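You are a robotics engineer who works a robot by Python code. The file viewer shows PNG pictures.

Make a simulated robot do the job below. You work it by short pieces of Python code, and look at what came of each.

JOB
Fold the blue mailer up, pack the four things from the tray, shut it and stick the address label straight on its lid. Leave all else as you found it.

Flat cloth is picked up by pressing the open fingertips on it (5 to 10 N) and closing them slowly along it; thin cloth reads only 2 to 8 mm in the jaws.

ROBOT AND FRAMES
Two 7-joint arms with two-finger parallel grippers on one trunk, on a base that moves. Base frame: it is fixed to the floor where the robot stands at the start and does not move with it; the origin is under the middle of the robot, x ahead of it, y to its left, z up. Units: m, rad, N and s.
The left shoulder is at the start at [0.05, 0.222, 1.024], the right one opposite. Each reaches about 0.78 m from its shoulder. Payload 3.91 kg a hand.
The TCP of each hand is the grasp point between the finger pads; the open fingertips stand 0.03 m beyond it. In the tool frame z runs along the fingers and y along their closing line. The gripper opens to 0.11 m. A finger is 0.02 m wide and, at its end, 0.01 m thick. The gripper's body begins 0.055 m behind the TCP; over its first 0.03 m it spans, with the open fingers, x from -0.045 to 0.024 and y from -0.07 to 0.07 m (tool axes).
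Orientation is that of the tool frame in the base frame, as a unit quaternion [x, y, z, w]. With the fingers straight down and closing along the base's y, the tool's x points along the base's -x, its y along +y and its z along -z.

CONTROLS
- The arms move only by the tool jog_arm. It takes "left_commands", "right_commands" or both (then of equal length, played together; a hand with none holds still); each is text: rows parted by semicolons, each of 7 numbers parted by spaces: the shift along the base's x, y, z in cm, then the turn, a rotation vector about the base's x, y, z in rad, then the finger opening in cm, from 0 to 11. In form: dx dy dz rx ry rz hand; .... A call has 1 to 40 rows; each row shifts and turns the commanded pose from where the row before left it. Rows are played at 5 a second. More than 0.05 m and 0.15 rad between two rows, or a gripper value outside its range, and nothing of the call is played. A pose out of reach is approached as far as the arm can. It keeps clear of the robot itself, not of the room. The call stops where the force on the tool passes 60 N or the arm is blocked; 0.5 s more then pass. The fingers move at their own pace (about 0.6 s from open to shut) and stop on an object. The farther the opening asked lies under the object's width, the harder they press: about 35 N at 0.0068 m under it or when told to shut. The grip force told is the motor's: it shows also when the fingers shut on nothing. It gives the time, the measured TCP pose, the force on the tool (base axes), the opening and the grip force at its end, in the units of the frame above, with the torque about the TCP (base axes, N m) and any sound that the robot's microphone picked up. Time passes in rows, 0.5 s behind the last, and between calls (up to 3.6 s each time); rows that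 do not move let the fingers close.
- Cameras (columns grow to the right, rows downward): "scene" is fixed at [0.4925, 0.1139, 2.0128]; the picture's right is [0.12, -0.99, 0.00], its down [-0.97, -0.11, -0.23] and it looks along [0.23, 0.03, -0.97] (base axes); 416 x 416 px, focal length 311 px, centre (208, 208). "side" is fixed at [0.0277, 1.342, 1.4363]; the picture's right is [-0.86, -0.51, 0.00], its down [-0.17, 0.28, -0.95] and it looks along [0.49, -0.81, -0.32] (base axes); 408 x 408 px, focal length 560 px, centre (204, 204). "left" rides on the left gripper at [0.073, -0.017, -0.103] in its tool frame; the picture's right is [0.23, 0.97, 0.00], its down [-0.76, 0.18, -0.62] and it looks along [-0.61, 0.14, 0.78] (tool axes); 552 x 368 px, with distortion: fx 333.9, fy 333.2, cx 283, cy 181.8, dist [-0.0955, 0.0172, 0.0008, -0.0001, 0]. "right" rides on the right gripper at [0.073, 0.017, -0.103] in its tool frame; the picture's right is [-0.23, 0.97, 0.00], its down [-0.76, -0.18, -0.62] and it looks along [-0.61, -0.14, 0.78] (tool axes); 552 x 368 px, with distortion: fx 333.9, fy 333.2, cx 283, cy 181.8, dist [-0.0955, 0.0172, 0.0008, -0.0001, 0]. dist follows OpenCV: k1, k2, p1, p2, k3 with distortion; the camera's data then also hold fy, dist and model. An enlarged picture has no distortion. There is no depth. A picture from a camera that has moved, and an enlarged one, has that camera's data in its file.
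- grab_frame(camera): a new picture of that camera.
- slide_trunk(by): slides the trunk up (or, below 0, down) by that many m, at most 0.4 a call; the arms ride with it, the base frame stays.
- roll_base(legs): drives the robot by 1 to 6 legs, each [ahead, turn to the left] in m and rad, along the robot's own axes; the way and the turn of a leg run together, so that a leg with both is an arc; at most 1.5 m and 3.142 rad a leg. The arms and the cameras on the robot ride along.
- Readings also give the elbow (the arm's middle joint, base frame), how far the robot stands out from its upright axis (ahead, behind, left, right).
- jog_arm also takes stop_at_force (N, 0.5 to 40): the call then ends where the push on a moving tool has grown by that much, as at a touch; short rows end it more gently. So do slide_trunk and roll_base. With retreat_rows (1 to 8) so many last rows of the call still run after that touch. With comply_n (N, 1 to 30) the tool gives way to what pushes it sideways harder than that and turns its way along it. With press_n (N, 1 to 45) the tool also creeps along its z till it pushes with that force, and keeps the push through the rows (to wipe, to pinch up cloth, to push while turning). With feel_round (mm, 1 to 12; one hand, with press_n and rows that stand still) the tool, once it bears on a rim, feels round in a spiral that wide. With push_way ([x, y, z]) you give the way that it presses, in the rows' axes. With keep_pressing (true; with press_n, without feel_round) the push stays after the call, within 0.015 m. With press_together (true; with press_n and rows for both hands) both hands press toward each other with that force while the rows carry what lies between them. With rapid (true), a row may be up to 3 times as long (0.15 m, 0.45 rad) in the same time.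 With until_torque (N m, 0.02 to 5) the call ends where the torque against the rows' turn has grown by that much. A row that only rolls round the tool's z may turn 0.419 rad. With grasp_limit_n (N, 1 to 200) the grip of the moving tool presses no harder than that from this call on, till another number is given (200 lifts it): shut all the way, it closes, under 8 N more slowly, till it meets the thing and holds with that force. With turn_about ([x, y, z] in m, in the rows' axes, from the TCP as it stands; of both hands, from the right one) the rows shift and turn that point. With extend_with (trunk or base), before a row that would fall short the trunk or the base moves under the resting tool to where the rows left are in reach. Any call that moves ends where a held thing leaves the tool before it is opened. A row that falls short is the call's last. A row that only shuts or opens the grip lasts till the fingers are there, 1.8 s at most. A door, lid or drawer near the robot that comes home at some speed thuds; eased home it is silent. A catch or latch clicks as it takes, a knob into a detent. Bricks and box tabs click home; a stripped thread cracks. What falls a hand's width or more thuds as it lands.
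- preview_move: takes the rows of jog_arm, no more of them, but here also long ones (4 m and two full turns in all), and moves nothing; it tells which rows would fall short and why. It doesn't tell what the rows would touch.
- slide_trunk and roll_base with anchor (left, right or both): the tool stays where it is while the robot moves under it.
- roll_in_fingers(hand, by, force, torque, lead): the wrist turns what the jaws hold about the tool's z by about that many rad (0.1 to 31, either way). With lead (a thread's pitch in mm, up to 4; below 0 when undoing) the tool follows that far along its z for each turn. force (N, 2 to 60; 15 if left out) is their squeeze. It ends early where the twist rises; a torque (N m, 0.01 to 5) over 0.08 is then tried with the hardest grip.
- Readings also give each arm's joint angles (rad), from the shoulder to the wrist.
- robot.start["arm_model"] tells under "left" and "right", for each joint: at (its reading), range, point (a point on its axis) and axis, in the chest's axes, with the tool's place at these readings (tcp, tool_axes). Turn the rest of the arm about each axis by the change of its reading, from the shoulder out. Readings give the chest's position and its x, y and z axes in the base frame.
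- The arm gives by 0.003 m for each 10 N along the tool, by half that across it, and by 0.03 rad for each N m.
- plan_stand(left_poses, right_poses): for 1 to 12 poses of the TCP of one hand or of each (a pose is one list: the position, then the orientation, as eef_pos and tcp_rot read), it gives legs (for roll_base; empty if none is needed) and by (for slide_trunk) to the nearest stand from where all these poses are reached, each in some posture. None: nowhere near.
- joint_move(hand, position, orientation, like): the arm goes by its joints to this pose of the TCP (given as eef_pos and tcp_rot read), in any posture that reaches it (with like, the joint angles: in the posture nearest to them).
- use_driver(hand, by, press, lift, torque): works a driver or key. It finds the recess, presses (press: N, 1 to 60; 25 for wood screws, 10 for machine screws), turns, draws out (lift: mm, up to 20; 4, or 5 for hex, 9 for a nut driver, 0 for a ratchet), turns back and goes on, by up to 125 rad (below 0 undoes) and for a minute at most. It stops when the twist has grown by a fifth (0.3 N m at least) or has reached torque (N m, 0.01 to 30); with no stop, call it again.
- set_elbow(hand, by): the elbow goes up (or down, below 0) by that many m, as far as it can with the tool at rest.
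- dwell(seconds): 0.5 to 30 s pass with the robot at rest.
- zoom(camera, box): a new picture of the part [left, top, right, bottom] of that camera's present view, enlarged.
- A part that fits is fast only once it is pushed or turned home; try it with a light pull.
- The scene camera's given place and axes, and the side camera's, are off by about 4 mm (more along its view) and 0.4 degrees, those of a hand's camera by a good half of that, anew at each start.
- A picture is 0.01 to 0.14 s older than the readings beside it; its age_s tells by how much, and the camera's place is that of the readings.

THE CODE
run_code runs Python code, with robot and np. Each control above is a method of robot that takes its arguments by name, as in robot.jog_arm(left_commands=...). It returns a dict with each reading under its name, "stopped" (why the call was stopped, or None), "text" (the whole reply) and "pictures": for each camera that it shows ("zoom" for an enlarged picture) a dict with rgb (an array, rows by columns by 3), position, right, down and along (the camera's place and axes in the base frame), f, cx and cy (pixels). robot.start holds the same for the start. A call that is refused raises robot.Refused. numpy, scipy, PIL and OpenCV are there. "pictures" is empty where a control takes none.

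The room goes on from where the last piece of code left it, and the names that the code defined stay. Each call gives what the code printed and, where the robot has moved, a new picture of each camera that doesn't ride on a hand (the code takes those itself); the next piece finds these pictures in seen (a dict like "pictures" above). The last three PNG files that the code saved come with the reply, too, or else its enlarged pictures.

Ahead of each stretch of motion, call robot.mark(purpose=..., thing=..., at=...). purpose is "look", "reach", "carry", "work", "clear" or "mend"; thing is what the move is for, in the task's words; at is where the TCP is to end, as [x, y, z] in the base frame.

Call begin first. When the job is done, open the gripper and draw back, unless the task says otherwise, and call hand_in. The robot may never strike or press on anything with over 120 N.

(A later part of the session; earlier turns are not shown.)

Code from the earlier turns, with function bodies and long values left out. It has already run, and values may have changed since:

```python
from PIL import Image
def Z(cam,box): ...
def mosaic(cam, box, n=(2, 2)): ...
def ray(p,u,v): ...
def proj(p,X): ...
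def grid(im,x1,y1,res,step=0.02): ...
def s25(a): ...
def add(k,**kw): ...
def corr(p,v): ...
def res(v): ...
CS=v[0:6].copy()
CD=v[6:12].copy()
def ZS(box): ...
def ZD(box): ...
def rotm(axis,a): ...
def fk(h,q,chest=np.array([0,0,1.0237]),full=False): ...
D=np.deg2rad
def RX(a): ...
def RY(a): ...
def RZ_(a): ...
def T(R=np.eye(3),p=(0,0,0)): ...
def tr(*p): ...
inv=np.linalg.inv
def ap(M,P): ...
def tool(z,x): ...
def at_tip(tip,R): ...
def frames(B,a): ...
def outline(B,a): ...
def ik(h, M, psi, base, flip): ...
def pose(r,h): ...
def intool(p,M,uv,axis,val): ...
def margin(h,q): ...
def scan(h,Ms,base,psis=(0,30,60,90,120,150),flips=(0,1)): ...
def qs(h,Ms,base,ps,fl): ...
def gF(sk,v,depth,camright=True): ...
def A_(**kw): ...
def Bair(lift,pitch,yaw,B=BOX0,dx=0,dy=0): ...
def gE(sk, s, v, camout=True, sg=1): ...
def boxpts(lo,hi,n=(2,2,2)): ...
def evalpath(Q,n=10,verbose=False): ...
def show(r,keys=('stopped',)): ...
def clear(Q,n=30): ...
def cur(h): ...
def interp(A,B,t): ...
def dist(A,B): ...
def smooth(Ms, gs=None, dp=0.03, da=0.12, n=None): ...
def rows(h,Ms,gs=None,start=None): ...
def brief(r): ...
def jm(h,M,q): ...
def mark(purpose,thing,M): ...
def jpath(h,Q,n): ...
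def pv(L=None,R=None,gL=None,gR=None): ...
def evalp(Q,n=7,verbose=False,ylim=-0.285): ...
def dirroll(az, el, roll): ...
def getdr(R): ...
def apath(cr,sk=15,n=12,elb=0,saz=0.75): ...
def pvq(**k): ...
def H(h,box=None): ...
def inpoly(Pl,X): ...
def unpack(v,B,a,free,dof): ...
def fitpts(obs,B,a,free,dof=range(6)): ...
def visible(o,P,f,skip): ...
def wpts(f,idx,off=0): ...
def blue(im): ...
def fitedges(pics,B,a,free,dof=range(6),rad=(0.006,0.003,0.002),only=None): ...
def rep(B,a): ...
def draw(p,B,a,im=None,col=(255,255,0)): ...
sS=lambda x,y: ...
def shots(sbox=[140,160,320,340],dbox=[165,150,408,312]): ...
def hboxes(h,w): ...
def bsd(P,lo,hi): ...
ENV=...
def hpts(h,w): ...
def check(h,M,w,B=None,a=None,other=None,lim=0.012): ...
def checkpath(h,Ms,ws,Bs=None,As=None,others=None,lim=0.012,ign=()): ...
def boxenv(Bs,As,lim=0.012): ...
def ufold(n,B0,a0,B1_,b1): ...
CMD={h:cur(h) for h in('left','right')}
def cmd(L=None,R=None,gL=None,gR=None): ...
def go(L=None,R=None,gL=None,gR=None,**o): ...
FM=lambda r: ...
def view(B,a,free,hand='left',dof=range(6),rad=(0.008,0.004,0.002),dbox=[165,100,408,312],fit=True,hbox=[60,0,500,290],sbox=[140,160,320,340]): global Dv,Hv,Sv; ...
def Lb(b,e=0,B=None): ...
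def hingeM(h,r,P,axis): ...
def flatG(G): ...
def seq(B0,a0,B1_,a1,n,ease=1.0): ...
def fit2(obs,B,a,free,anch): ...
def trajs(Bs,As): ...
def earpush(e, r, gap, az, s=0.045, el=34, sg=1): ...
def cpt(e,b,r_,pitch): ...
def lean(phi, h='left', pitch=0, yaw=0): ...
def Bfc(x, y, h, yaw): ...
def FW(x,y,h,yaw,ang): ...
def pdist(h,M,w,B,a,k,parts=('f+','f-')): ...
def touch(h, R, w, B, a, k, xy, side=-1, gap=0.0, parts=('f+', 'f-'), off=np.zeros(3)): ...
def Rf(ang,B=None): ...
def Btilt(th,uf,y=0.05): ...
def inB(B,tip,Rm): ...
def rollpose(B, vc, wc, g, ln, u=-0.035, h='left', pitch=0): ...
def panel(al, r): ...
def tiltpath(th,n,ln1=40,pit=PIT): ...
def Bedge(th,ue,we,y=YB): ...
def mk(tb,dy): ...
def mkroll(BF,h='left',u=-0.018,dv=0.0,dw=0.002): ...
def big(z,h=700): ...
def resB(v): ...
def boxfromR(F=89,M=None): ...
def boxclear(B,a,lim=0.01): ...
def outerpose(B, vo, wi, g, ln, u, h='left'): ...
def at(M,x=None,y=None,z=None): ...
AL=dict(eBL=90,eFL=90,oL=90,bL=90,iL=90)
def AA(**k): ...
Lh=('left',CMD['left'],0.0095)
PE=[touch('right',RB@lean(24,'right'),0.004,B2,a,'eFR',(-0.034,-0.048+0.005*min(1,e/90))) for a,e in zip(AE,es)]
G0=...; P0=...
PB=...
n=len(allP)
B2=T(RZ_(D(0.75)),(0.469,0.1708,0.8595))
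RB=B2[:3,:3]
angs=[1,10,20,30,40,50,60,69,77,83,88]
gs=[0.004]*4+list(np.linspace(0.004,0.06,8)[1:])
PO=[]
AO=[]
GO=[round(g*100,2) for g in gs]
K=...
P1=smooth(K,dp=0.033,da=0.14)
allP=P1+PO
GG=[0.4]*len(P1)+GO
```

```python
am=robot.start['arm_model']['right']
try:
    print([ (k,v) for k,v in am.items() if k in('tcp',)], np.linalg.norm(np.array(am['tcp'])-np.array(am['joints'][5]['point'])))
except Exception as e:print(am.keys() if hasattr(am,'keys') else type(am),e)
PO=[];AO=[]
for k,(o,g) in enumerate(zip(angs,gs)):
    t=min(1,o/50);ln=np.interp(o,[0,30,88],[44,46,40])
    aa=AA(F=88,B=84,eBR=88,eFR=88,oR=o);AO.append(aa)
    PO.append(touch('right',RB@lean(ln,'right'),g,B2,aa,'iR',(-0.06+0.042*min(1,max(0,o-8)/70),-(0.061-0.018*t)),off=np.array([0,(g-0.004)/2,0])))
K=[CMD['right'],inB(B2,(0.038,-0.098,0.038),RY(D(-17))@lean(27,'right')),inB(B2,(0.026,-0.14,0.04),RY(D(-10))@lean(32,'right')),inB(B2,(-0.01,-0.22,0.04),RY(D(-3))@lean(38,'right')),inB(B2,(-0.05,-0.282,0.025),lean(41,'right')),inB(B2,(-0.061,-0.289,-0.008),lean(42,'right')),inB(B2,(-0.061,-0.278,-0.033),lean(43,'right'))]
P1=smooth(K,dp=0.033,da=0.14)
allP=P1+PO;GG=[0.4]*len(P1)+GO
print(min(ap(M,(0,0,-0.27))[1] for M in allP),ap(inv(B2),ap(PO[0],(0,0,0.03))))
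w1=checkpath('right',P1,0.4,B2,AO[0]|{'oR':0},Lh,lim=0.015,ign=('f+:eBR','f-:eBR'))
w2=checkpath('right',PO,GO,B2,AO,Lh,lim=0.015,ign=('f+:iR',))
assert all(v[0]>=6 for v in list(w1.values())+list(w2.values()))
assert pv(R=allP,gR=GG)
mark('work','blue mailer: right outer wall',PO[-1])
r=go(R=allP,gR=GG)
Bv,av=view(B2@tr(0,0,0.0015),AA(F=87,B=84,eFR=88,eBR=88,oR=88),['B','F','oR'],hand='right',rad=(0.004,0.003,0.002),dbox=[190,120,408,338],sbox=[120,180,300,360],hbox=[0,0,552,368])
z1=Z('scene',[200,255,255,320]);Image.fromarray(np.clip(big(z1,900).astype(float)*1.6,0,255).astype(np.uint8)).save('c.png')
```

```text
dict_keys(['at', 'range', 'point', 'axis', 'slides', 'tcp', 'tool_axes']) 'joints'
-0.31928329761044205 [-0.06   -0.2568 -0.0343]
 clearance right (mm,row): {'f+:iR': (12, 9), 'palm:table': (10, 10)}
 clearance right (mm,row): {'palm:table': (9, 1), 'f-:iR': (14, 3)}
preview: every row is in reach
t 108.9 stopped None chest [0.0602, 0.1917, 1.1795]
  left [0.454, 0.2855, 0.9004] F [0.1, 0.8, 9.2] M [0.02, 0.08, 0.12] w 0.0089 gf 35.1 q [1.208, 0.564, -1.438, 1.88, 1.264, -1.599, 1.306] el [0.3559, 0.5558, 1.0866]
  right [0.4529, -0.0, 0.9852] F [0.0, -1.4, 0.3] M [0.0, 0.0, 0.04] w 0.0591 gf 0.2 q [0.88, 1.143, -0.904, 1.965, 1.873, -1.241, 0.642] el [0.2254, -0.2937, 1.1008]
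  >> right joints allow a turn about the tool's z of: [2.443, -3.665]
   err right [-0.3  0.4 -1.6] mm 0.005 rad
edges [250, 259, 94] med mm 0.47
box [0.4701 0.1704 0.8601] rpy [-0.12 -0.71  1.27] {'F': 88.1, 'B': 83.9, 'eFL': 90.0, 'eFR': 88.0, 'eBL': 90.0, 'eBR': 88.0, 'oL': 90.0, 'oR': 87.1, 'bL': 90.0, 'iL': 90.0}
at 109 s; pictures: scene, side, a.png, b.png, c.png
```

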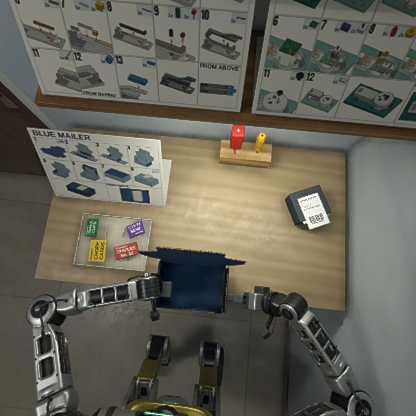

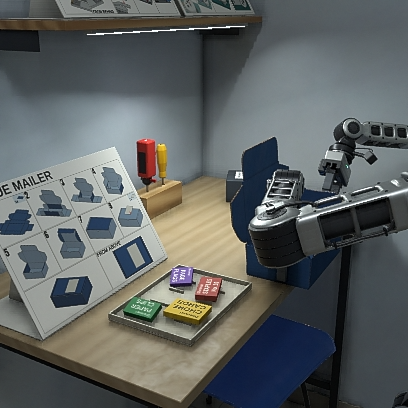

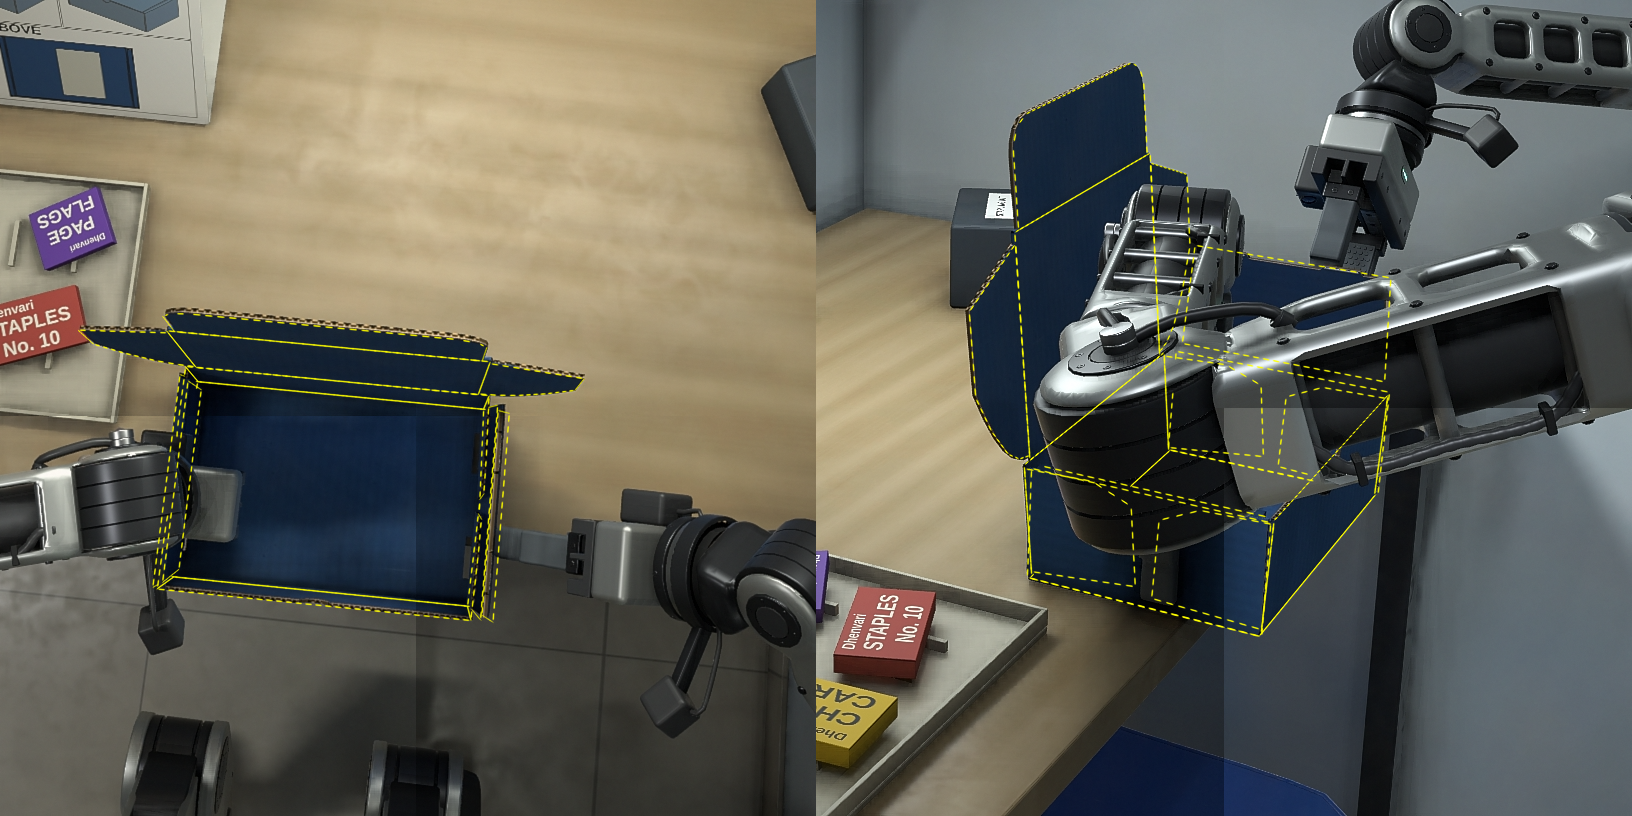

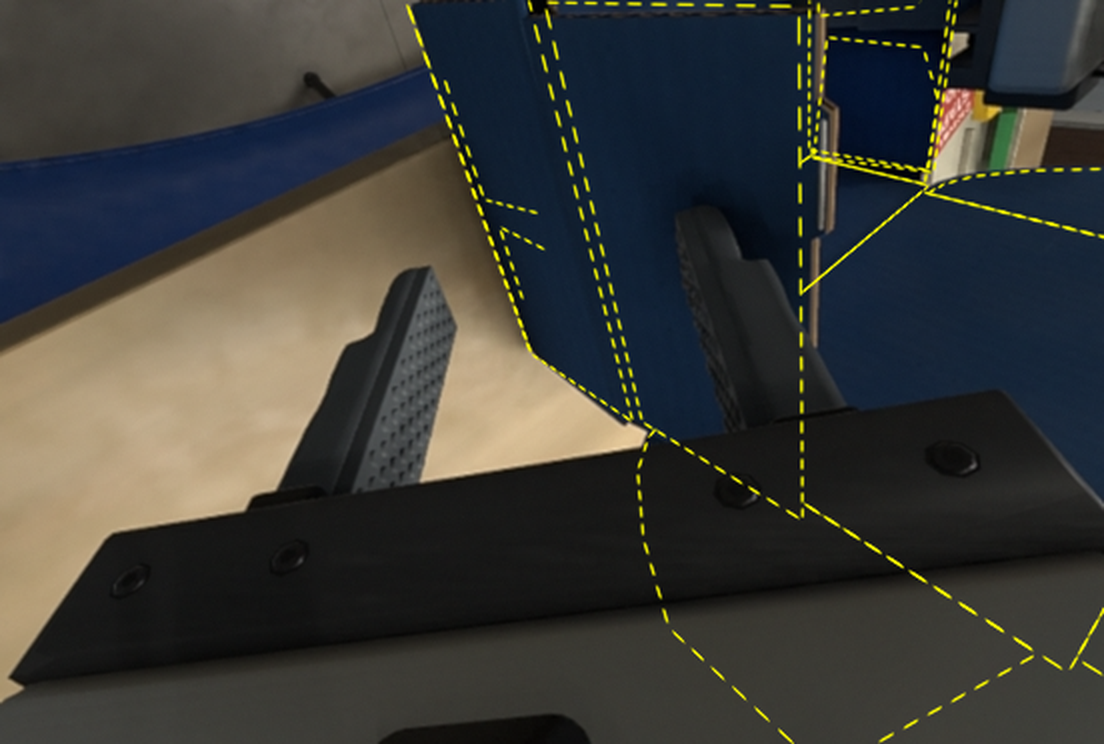

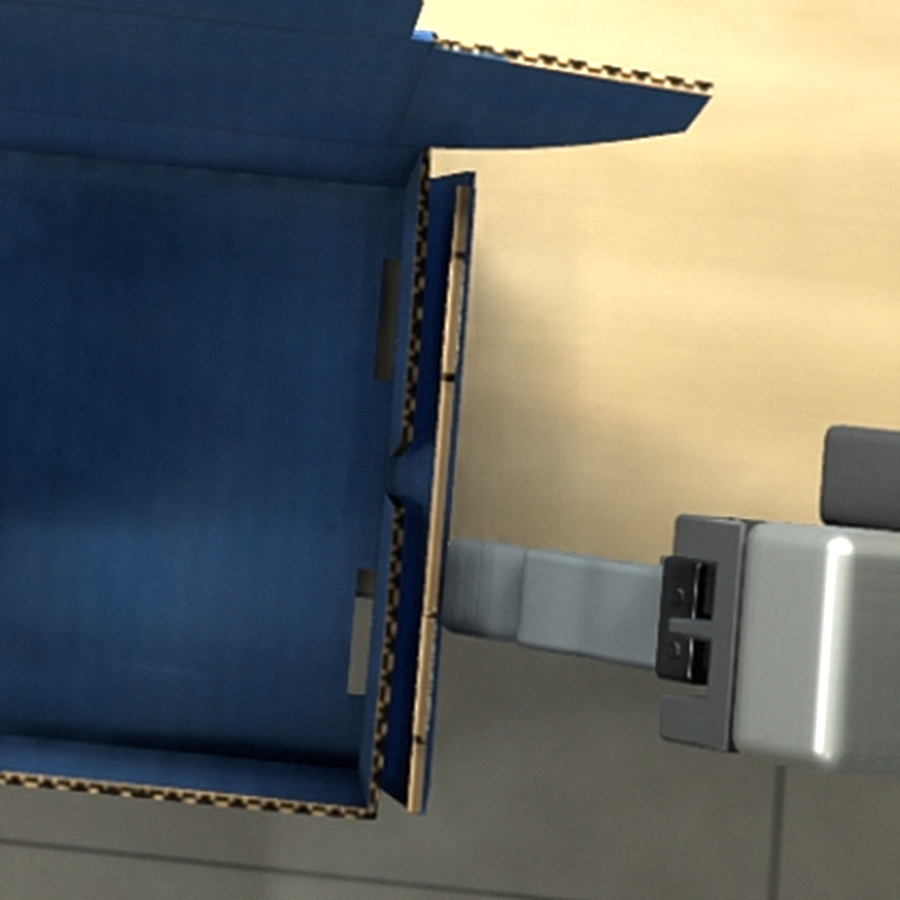

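```python
B2=T(RZ_(D(1.1)),(0.470,0.1700,0.8595))
def pan2(al,r):
    b=min(al,95);i=al-b
    f=frames(np.eye(4),A_(oL=90,bL=b,iL=i))['iL'];return ap(f,(0,r,-0.0015)),b,i
KR=[(8,.042,.06,40),(22,.042,.06,40),(37,.043,.06,40),(52,.044,.06,39),(65,.045,.06,35),(78,.045,.06,29),(91,.045,.06,23.5),(105,.046,.056,17.5),(120,.05,.056,12),(135,.056,.050,7),(148,.061,.043,3),(157,.064,.0355,0)]
P=[];G=[];RA=[]
for al,rr,g,ln in KR:
    p,b,i=pan2(al,rr);vc=p[1]
    if al>=78:vc=0.1187-g*np.cos(D(ln))
    P.append(rollpose(B2,vc,p[2]+0.001,g,ln,u=-0.016,h='right'));G.append(g*100);RA.append(AA(F=88,B=86,eFR=90,eBR=90,oR=90,bR=b,iR=i))
    print(al,p[1:].round(4),round(vc,4),'outer',round(vc+g*np.cos(D(ln)),4),check('right',P[-1],g,B2,RA[-1],Lh,0.004))
for g,gc,wi in((0.026,2.6,0.0135),(0.017,1.7,0.014),(0.0098,0,0.015),(0.0095,0,0.015),(0.0095,0,0.015)):
    P.append(outerpose(B2,0.1180,wi,g,0,-0.016,'right'));G.append(gc)
print([np.round(dist(a_,b_),3).tolist() for a_,b_ in zip([CMD['right']]+P[:-1],P)])
assert pv(R=P,gR=G)
mark('work','blue mailer: right inner wall',P[-1])
r=go(R=P,gR=G)
z1=Z('scene',[200,255,255,320]);Image.fromarray(np.clip(big(z1,700).astype(float)*1.6,0,255).astype(np.uint8)).save('a.png')
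z3=H('right',[110,0,350,200]);Image.fromarray(np.clip(big(z3,800).astype(float)*2,0,255).astype(np.uint8)).save('c.png')
```

```text
8 [0.1105 0.1214] 0.1105 outer 0.1565 {'f+:iR': -4}
22 [0.099  0.1187] 0.099 outer 0.145 {'f+:iR': -3}
37 [0.0872 0.1136] 0.0872 outer 0.1332 {'f+:iR': -1}
52 [0.0769 0.1055] 0.0769 outer 0.1236 {'f+:iR': 1}
65 [0.0698 0.0963] 0.0698 outer 0.1189 {'f-:oR': 2, 'f+:iR': 1}
78 [0.0657 0.0854] 0.0662 outer 0.1187 {'f-:oR': 2, 'f+:iR': 1}
91 [0.0643 0.0738] 0.0637 outer 0.1187 {'f-:oR': 2, 'f+:iR': 1}
105 [0.0645 0.0622] 0.0653 outer 0.1187 {'f-:oR': 2, 'f+:iR': 1}
120 [0.0653 0.0489] 0.0639 outer 0.1187 {'f-:oR': 1, 'f+:iR': 2}
135 [0.0687 0.0341] 0.0691 outer 0.1187 {'f-:oR': 2, 'f+:iR': 1}
148 [0.0757 0.0217] 0.0758 outer 0.1187 {'f-:oR': 2, 'f+:iR': 1}
157 [0.0829 0.0143] 0.0832 outer 0.1187 {'f-:oR': 1, 'f-:bR': 1, 'f+:iR': 1}
[[0.018, 0.006], [0.012, 0.0], [0.013, 0.0], [0.013, 0.017], [0.01, 0.07], [0.008, 0.105], [0.009, 0.096], [0.007, 0.105], [0.011, 0.096], [0.012, 0.087], [0.01, 0.07], [0.007, 0.052], [0.004, 0.0], [0.005, 0.0], [0.004, 0.0], [0.0, 0.0], [0.0, 0.0]]
preview: every row is in reach
t 112.5 stopped None chest [0.0597, 0.1922, 1.18]
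  left [0.4539, 0.2857, 0.9004] F [0.7, 1.4, 8.4] M [0.02, 0.06, 0.12] w 0.0089 gf 35.8 q [1.208, 0.564, -1.44, 1.878, 1.262, -1.599, 1.306] el [0.3583, 0.5566, 1.0872]
  right [0.457, 0.0597, 0.9077] F [0.2, 2.9, 11.6] M [-0.29, 0.19, -0.06] w 0.0088 gf 35.2 q [1.129, 0.679, -1.319, 1.932, 1.237, -1.651, 1.175] el [0.3381, -0.2025, 1.0841]
  >> right joints allow a turn about the tool's z of: [1.92, -4.189]
   err right [0.8 3.2 3.2] mm 0.006 rad
at 113 s; pictures: scene, side, a.png, c.png
```

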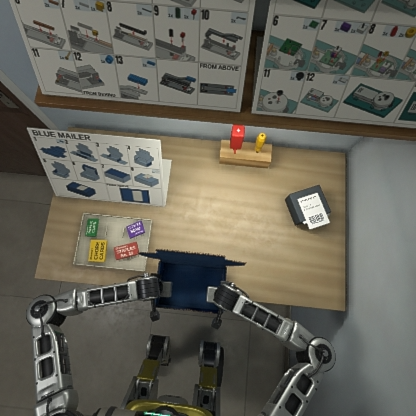

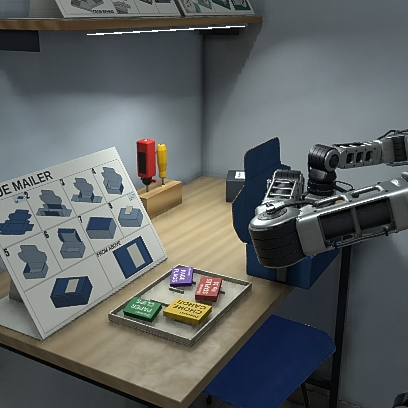

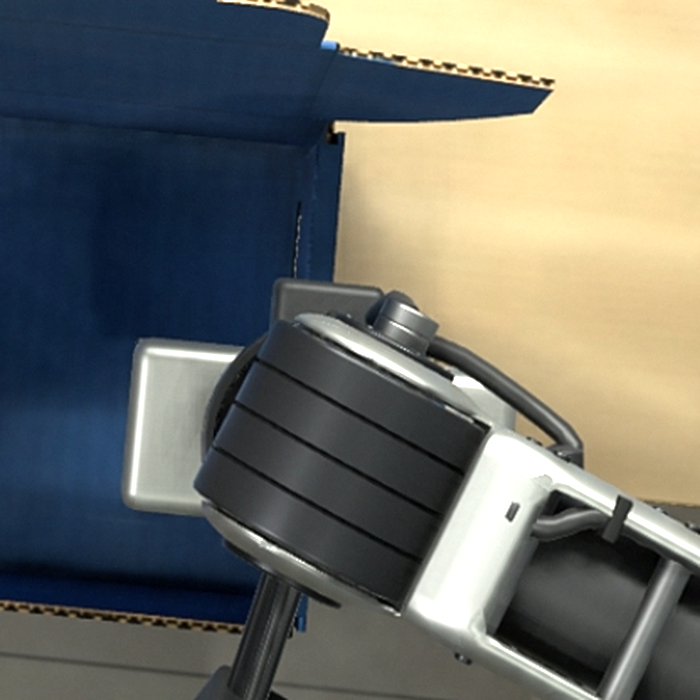

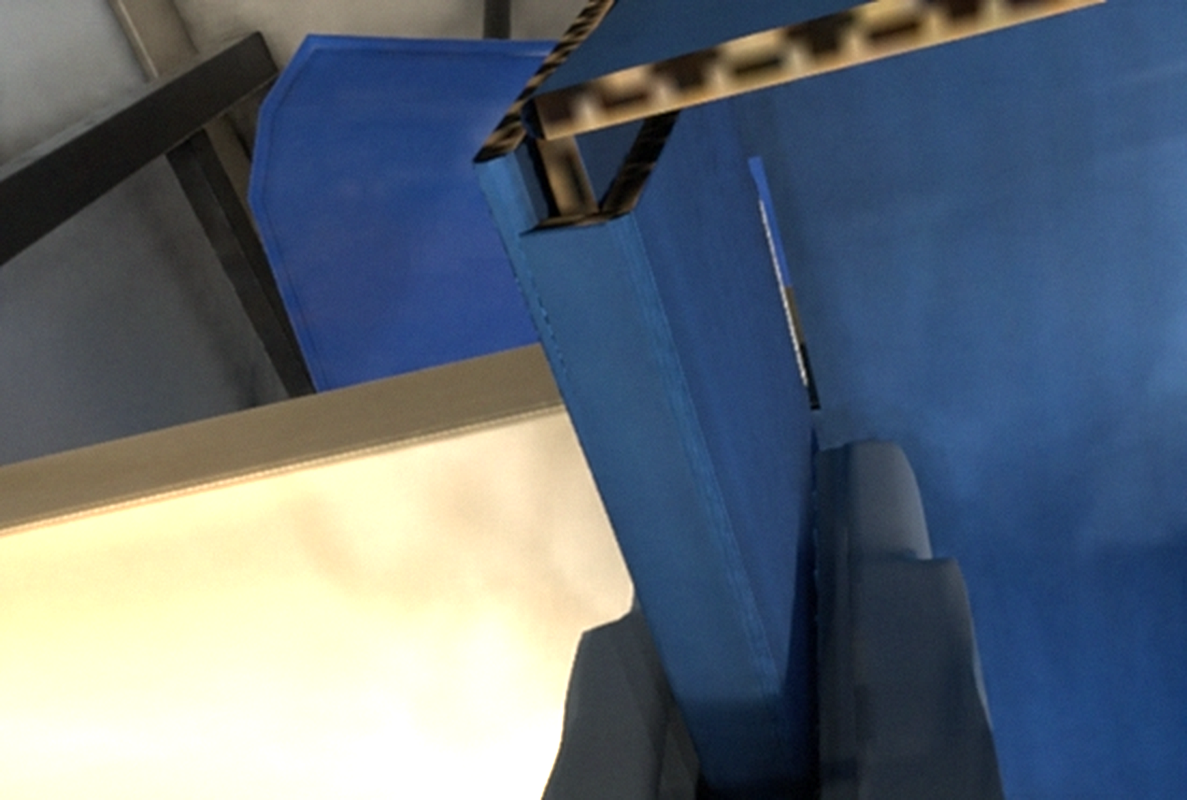

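```python
M0=at(CMD['right'],y=0.0590)
P=[M0,M0,at(M0,z=0.9030),at(M0,z=0.9012),at(M0,z=0.9000)]
mark('work','blue mailer: right tabs into their slots',P[-1])
r=go(R=P,gR=[0]*5,grasp_limit_n=6)
z3=H('right',[110,0,350,200]);Image.fromarray(np.clip(big(z3,800).astype(float)*2,0,255).astype(np.uint8)).save('c.png')
zt=corr(Z('scene',[65,195,160,290]),CS);zt2=corr(Z('side',[100,240,265,405]),CD)
Image.fromarray(np.hstack([big(zt,900),big(zt2,900)])).save('a.png')
```

```text
t 113.8 stopped None chest [0.0597, 0.1917, 1.18]
  left [0.4539, 0.2857, 0.9004] F [-0.1, 1.3, 8.5] M [0.02, -0.03, 0.1] w 0.0089 gf 35.0 q [1.208, 0.564, -1.44, 1.876, 1.262, -1.599, 1.304] el [0.3583, 0.5566, 1.0872]
  right [0.4574, 0.0599, 0.9027] F [-1.0, -2.5, 10.5] M [-0.05, -0.02, -0.01] w 0.0095 gf 8.2 q [1.122, 0.672, -1.328, 1.929, 1.22, -1.648, 1.178] el [0.3356, -0.2016, 1.0781]
  >> right joints allow a turn about the tool's z of: [1.92, -4.189]
  >> heard: click, click
   err right [1.2 0.9 2.7] mm 0.014 rad
at 114 s; pictures: scene, side, c.png, a.png
```

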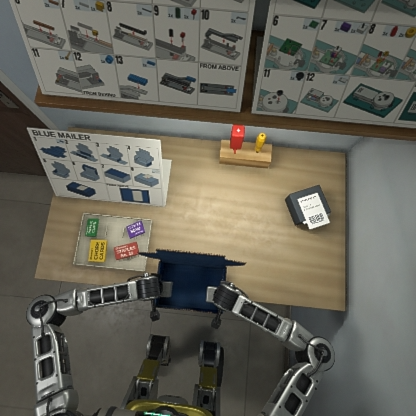

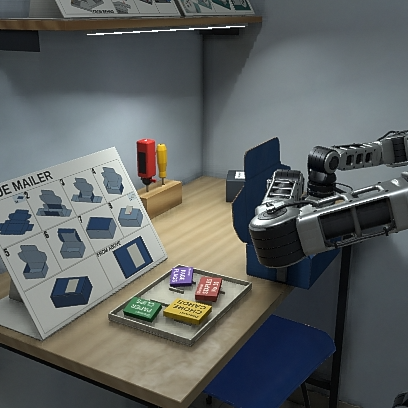

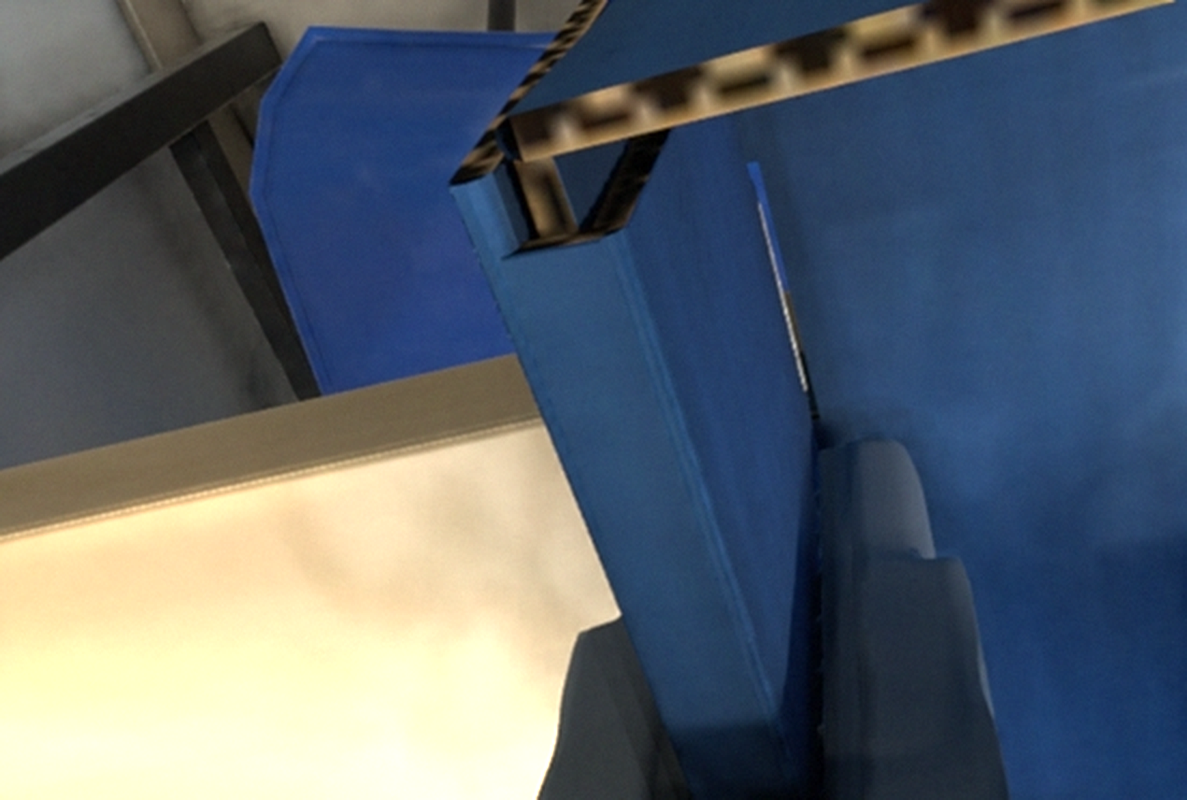

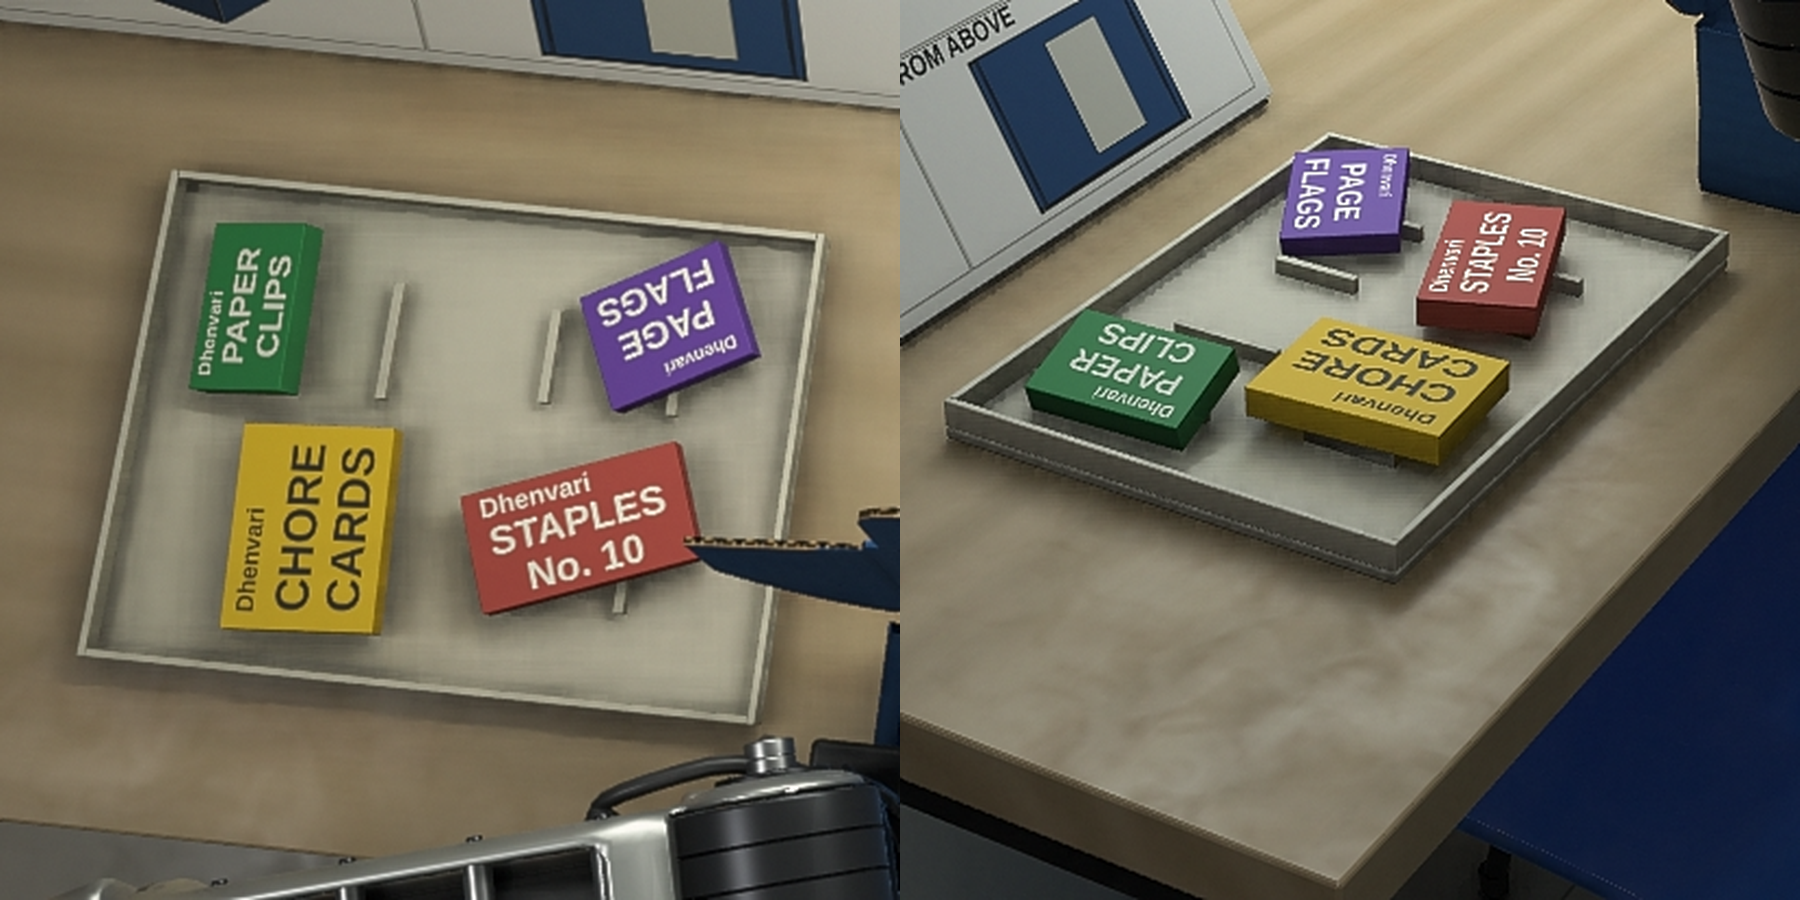

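```python
k1=zt['rgb'].shape[1]/900;k2=zt2['rgb'].shape[1]/900
print(zt['rgb'].shape,zt2['rgb'].shape)
IT={'green':([(216,223),(306,223),(280,388),(190,386)],[(1025,385),(1177,430),(1239,345),(1087,309)]),
 'yellow':([(245,423),(392,427),(374,631),(221,627)],[(1245,388),(1436,436),(1509,360),(1322,316)]),
 'red':([(460,495),(678,441),(703,558),(483,612)],[(1417,298),(1459,201),(1566,207),(1535,309)]),
 'purple':([(581,297),(721,240),(758,353),(616,410)],[(1281,236),(1297,152),(1409,147),(1401,233)])}
ORD={'green':[0,3,2,1],'yellow':[0,3,2,1],'red':[0,1,2,3],'purple':[0,1,2,3]}
def tri2(p1,a,p2,b):
    o1,d1=ray(p1,*a);o2,d2=ray(p2,*b);t=np.linalg.lstsq(np.c_[d1,-d2],o2-o1,rcond=None)[0];A_1=o1+t[0]*d1;B_1=o2+t[1]*d2;return (A_1+B_1)/2,np.linalg.norm(A_1-B_1)
ITEM={}
for n_,(A1,A2) in IT.items():
    X=[]
    for i,j in enumerate(ORD[n_]):
        x,e=tri2(zt,np.array(A1[i])*k1,zt2,(np.array(A2[j])-(900,0))*k2);X.append(x);print(n_,x,round(e*1000,1))
    X=np.array(X);a_=(X[1]-X[0]+X[2]-X[3])/2;b_=(X[3]-X[0]+X[2]-X[1])/2
    ITEM[n_]=dict(c=X.mean(0),a=np.linalg.norm(a_),b=np.linalg.norm(b_),ya=np.degrees(np.arctan2(a_[1],a_[0])),yb=np.degrees(np.arctan2(b_[1],b_[0])));print('  ',ITEM[n_])
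big1=corr(mosaic('scene',[75,205,155,275],(2,2)),CS);big2=corr(mosaic('side',[140,255,235,335],(2,2)),CD)
Image.fromarray(big1['rgb']).save('a.png');Image.fromarray(big2['rgb']).save('b.png')
```

```text
(416, 416, 3) (408, 408, 3)
green [0.6678 0.5834 0.875 ] 0.3
green [0.6698 0.5437 0.8869] 0.8
green [0.6044 0.5398 0.8886] 2.2
green [0.6029 0.5802 0.8745] 1.4
   {'c': array([0.6362, 0.5618, 0.8812]), 'a': np.float64(0.04219810971099631), 'b': np.float64(0.065185123901869), 'ya': np.float64(-87.4889260185409), 'yb': np.float64(-176.8648190541435)}
yellow [0.5912 0.5537 0.8814] 0.2
yellow [0.5959 0.4969 0.8825] 0.7
yellow [0.5193 0.4891 0.8821] 0.2
yellow [0.5145 0.5472 0.8817] 0.8
   {'c': array([0.5552, 0.5217, 0.8819]), 'a': np.float64(0.05765859307238032), 'b': np.float64(0.07694661907988998), 'ya': np.float64(-85.25584003081882), 'yb': np.float64(-174.69404425786553)}
red [0.5732 0.4662 0.8821] 1.0
red [0.6028 0.387  0.8813] 2.2
red [0.5611 0.3705 0.8819] 0.4
red [0.531  0.4497 0.8813] 0.5
   {'c': array([0.5671, 0.4184, 0.8816]), 'a': np.float64(0.08466662182511016), 'b': np.float64(0.04510239818532966), 'ya': np.float64(-69.35282680950398), 'yb': np.float64(-158.5536180226166)}
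purple [0.6555 0.4364 0.8735] 0.7
purple [0.6828 0.3837 0.8821] 0.7
purple [0.6407 0.3618 0.8855] 0.4
purple [0.6129 0.4143 0.8762] 1.1
   {'c': array([0.648 , 0.399 , 0.8793]), 'a': np.float64(0.06002533965567645), 'b': np.float64(0.0478302924208822), 'ya': np.float64(-62.33631394050827), 'yb': np.float64(-152.50212456757785)}
at 114 s; pictures: a.png, b.png
```

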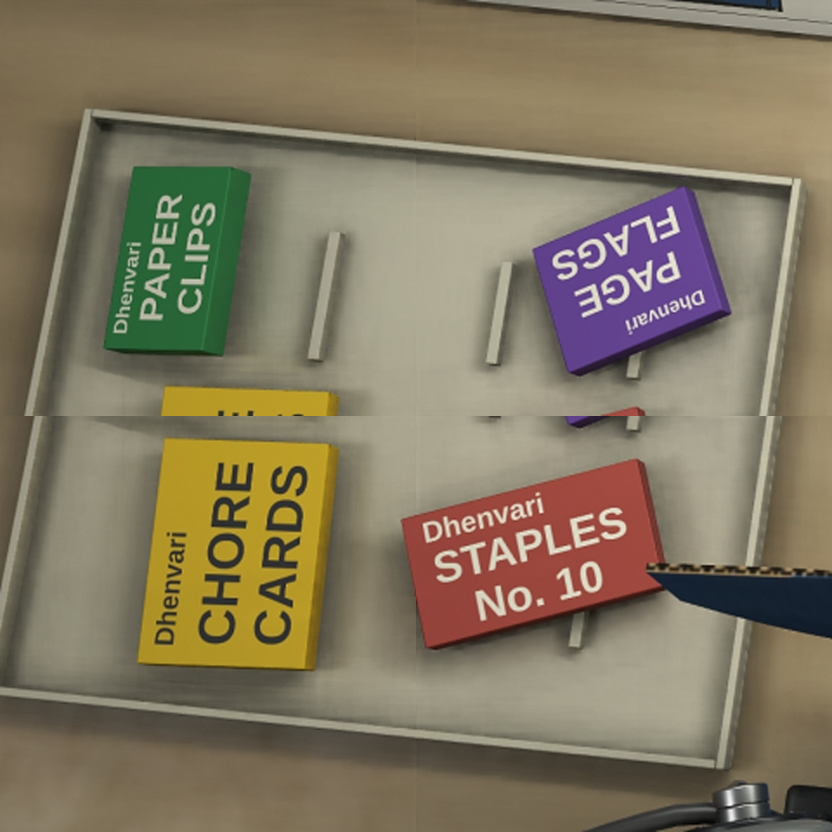

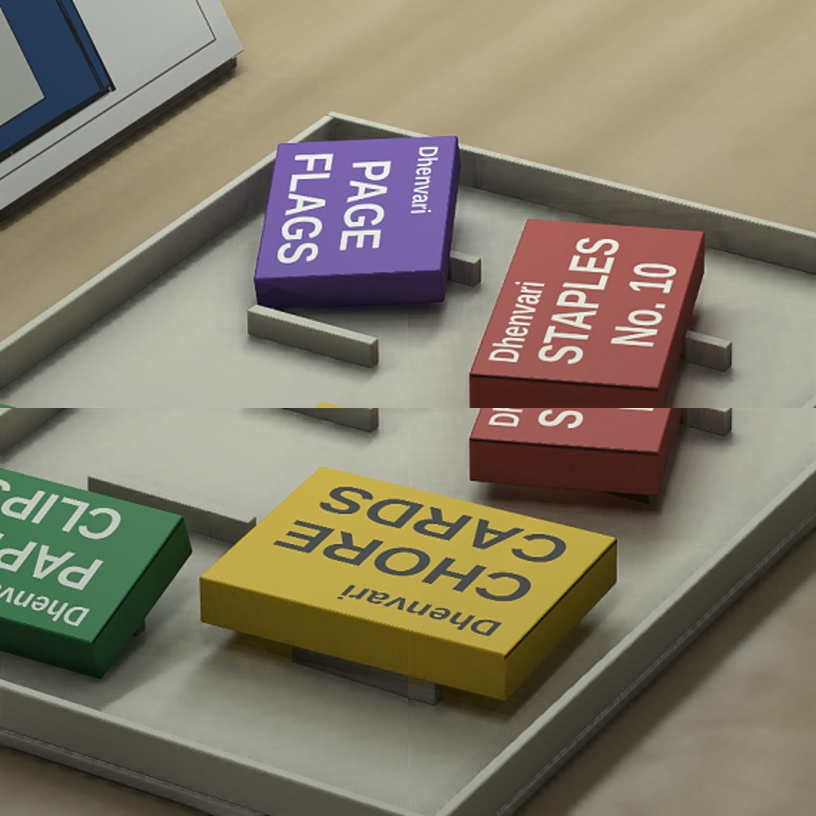

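```python
AL.update(eFR=90,eBR=90,oR=90,bR=90,iR=90)
Bv,av=view(B2@tr(0,0.001,0.0015),AA(F=87,B=85),['B','F'],hand='right',rad=(0.004,0.003,0.002),dbox=[190,120,408,338],sbox=[120,180,300,360],hbox=[0,0,552,368])
x,e=tri2(zt,np.array((78,655))*k1,zt2,(np.array((1396,541))-(900,0))*k2);print('rim',x,e)
o,d=ray(zt2,*((np.array((1396,578))-(900,0))*k2));t=((x[:2]-o[:2])@d[:2])/(d[:2]@d[:2]);print('tray bottom',o+t*d)
dP=np.array([0.08,-0.031,0]);B3=tr(*dP)@T(RZ_(D(1.1)),(0.470,0.1715,0.8595));RB=B3[:3,:3]
L0=cur('left');R0=cur('right');L0[:3,:3]=CMD['left'][:3,:3];R0[:3,:3]=CMD['right'][:3,:3]
fr=[0.03,0.18,0.45,0.74,0.94,1.0];hz=[0.001,0.003,0.004,0.003,0.001,0]
PLc=[tr(*(dP*f+(0,0,z)))@L0 for f,z in zip(fr,hz)];PRc=[tr(*(dP*f+(0,0,z)))@R0 for f,z in zip(fr,hz)]
PLc[-1]=tr(0,0,-0.003)@PLc[-1];Lh=('left',PLc[-1],0.0095)
ew=[0,12,26,42,58,74,90,106,122,138,154,171]
AW=[AA(F=87,B=np.interp(e,[0,12,80,120],[85,91,91,85]),lid=np.interp(e,[0,12,80,120],[0,3,2,-2]),wR=e) for e in ew]
lnb=[np.interp(e,[0,60,171],[27,26,20]) for e in ew];ptb=[np.interp(e,[0,30,110,171],[0,-3,-20,-25]) for e in ew]
PW=[touch('right',RB@RY(D(p))@lean(l,'right'),0.004,B3,a,'wR',(0.070,-np.interp(e,[0,45,90,171],[0.062,0.052,0.047,0.047]))) for a,e,l,p in zip(AW,ew,lnb,ptb)]
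for M in PW:print(ap(inv(B3),ap(M,(0,0,0.03))))
checkpath('right',PW,0.4,B3,AW,Lh,ign=('f+:wR','f-:wR'),lim=0.02)
M0=PRc[-1]
K=[M0,tr(0,0,0.04)@M0,inB(B3,(-0.012,-0.118,0.088),lean(4,'right')),inB(B3,(0.02,-0.165,0.118),lean(16,'right')),inB(B3,(0.07,-0.2,0.138),lean(25,'right')),inB(B3,(0.112,-0.194,0.142),lean(27,'right')),inB(B3,(0.116,-0.172,0.143),lean(27,'right'))]
P1,G1=smooth(K,[2.4,2.4,2.4,1.2,0.4,0.4,0.4],dp=0.032,da=0.14);print(len(P1),np.round(G1,1))
checkpath('right',P1,G1,B3,AA(F=87,B=85),Lh,lim=0.02)
allR=PRc+[M0]+P1+PW;n=len(allR)
print(n,pv(L=PLc+[PLc[-1]]*(n-6),R=allR,gL=[0]*n,gR=[0]*6+[2.4]+G1+[0.4]*len(PW)))
```

```text
edges [187, 259, 38] med mm 0.3
box [0.4704 0.1703 0.8594] rpy [ 0.03 -0.88  1.25] {'F': 90.5, 'B': 84.9, 'eFL': 90.0, 'eFR': 90.0, 'eBL': 90.0, 'eBR': 90.0, 'oL': 90.0, 'oR': 90.0, 'bL': 90.0, 'bR': 90.0, 'iL': 90.0, 'iR': 90.0}
rim [0.4977 0.6013 0.875 ] 1.78215000313644e-06
tray bottom [0.4978 0.6014 0.8608]
[ 0.1016 -0.1667  0.1416]
[ 0.0678 -0.1654  0.1433]
[ 0.0558 -0.1613  0.1425]
[ 0.0441 -0.1537  0.1418]
[ 0.0341 -0.1446  0.1414]
[ 0.0259 -0.1315  0.1411]
[ 0.027  -0.1167  0.1431]
[ 0.0332 -0.1046  0.1463]
[ 0.0425 -0.0909  0.1484]
[ 0.0481 -0.0785  0.1477]
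[ 0.0578 -0.0677  0.1465]
[ 0.0717 -0.0599  0.1448]
 clearance right (mm,row): {'f-:lid': (6, 12), 'f+:lid': (8, 12)}
9 [2.4 2.4 2.1 1.6 1.1 0.7 0.4 0.4 0.4]
 clearance right (mm,row): {'f+:eBR': (17, 1), 'f-:eBR': (15, 1), 'f+:eFR': (12, 1), 'f-:eFR': (9, 1), 'f+:oR': (13, 2), 'f-:oR': (6, 1), 'f+:bR': (6, 2), 'f-:bR': (6, 1), 'f+:iR': (6, 2), 'f-:iR': (13, 1), 'f+:wR': (15, 9), 'f-:wR': (19, 9)}
preview: every row is in reach
28 True
at 114 s; pictures: scene, side, a.png, b.png
```

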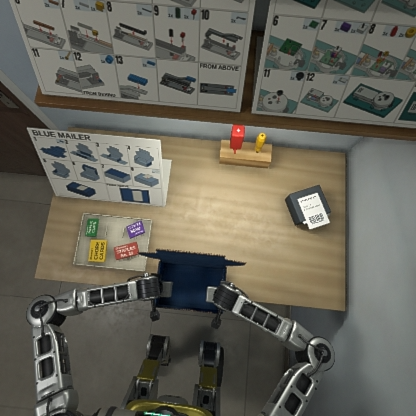

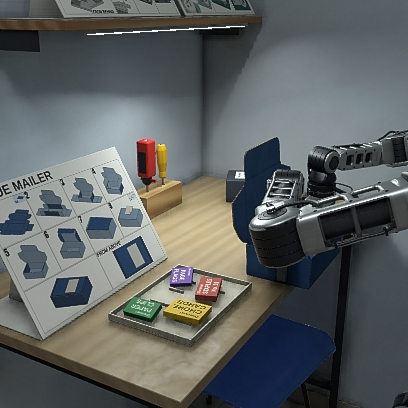

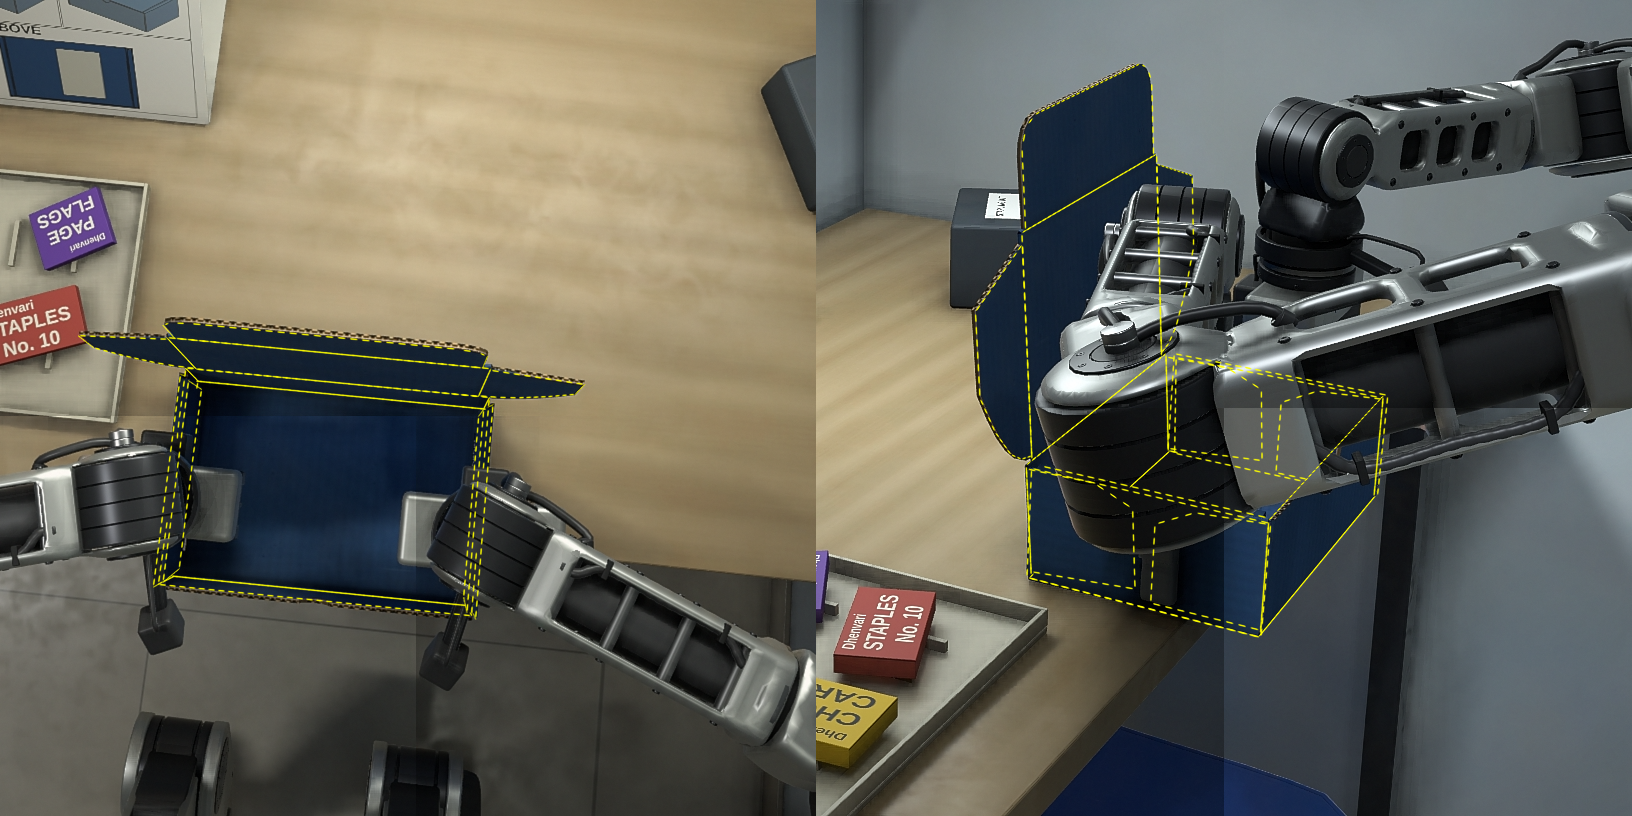

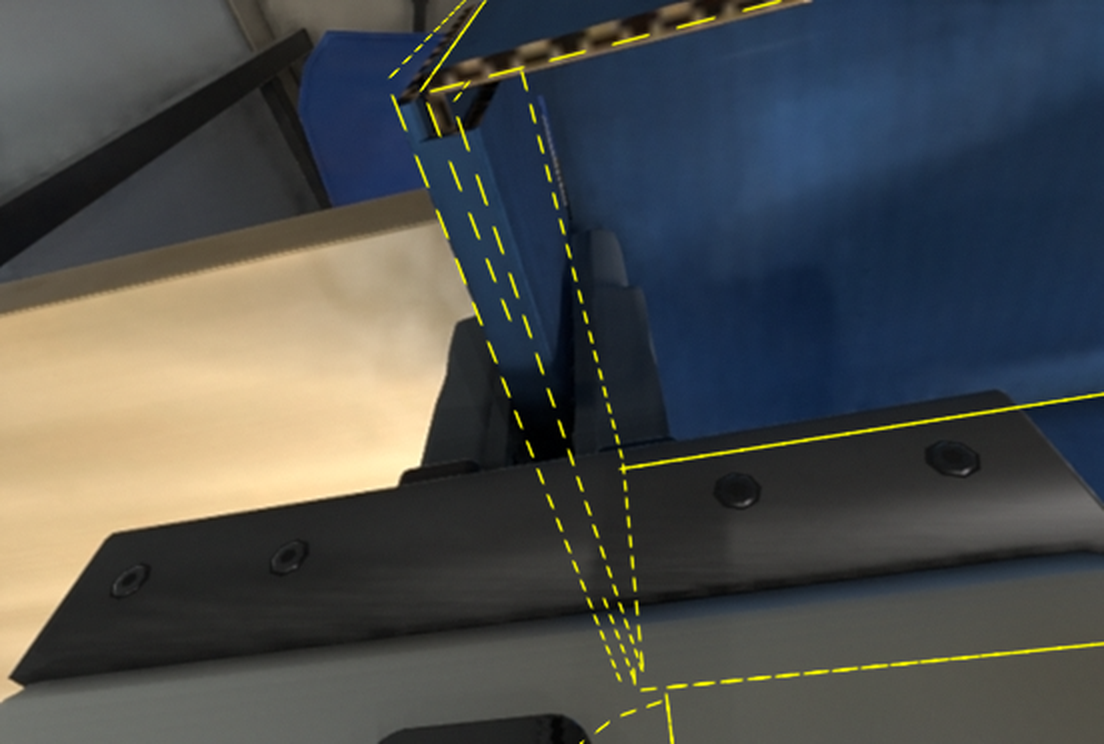

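```python
mark('carry','blue mailer',PLc[-1])
r=go(L=PLc,R=PRc,gL=[0]*6,gR=[0]*6)
mark('work','blue mailer: right wing',PW[-1])
r=go(R=[M0]+P1+PW,gR=[2.4]+G1+[0.4]*len(PW))
Bv,av=view(B3@tr(0,0,0.0015),AA(F=88,B=85,lid=-2,wR=171),['B','F','wR','lid'],hand='right',rad=(0.005,0.003,0.002),dbox=[160,110,378,328],sbox=[120,160,300,340],hbox=[0,0,552,368])
```

```text
t 115.4 stopped None chest [0.0587, 0.1913, 1.1798]
  left [0.5313, 0.2538, 0.9003] F [-3.7, 4.0, 10.6] M [0.1, -0.06, 0.37] w 0.0089 gf 35.1 q [1.255, 0.361, -1.415, 1.475, 1.276, -1.583, 1.114] el [0.3834, 0.5036, 1.0933]
  right [0.5381, 0.0299, 0.9041] F [-2.3, -1.8, 0.4] M [-0.04, 0.04, 0.14] w 0.0094 gf 7.2 q [1.194, 0.623, -1.319, 1.587, 1.264, -1.595, 0.895] el [0.349, -0.1889, 1.093]
  >> left joints allow a turn about the tool's z of: [4.014, -1.92]
  >> right joints allow a turn about the tool's z of: [2.269, -3.84]
   err left [-2.6 -0.9  2.9] mm 0.016 rad
   err right [0.7 1.  1.4] mm 0.008 rad
t 120.5 stopped None chest [0.0598, 0.192, 1.1805]
  left [0.5324, 0.2541, 0.9019] F [-0.1, 1.8, 10.2] M [0.11, 0.07, 0.16] w 0.0089 gf 34.6 q [1.253, 0.36, -1.417, 1.471, 1.276, -1.578, 1.103] el [0.3832, 0.4974, 1.0935]
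  right [0.6127, 0.072, 1.0301] F [-1.6, 0.3, 1.0] M [-0.01, 0.04, 0.06] w 0.0055 gf 0.0 q [1.255, 0.656, -1.091, 1.639, 1.25, -1.314, 0.787] el [0.3493, -0.1977, 1.111]
  >> right joints allow a turn about the tool's z of: [2.269, -3.84]
   err right [1.6 0.5 0.2] mm 0.004 rad
edges [224, 241, 42] med mm 0.33
box [0.5472 0.139  0.8604] rpy [-0.17  0.08  0.89] {'F': 90.6, 'B': 83.4, 'lid': -4.1, 'eFL': 90.0, 'eFR': 90.0, 'eBL': 90.0, 'eBR': 90.0, 'wR': 166.7, 'oL': 90.0, 'oR': 90.0, 'bL': 90.0, 'bR': 90.0, 'iL': 90.0, 'iR': 90.0}
at 121 s; pictures: scene, side, a.png, b.png
```

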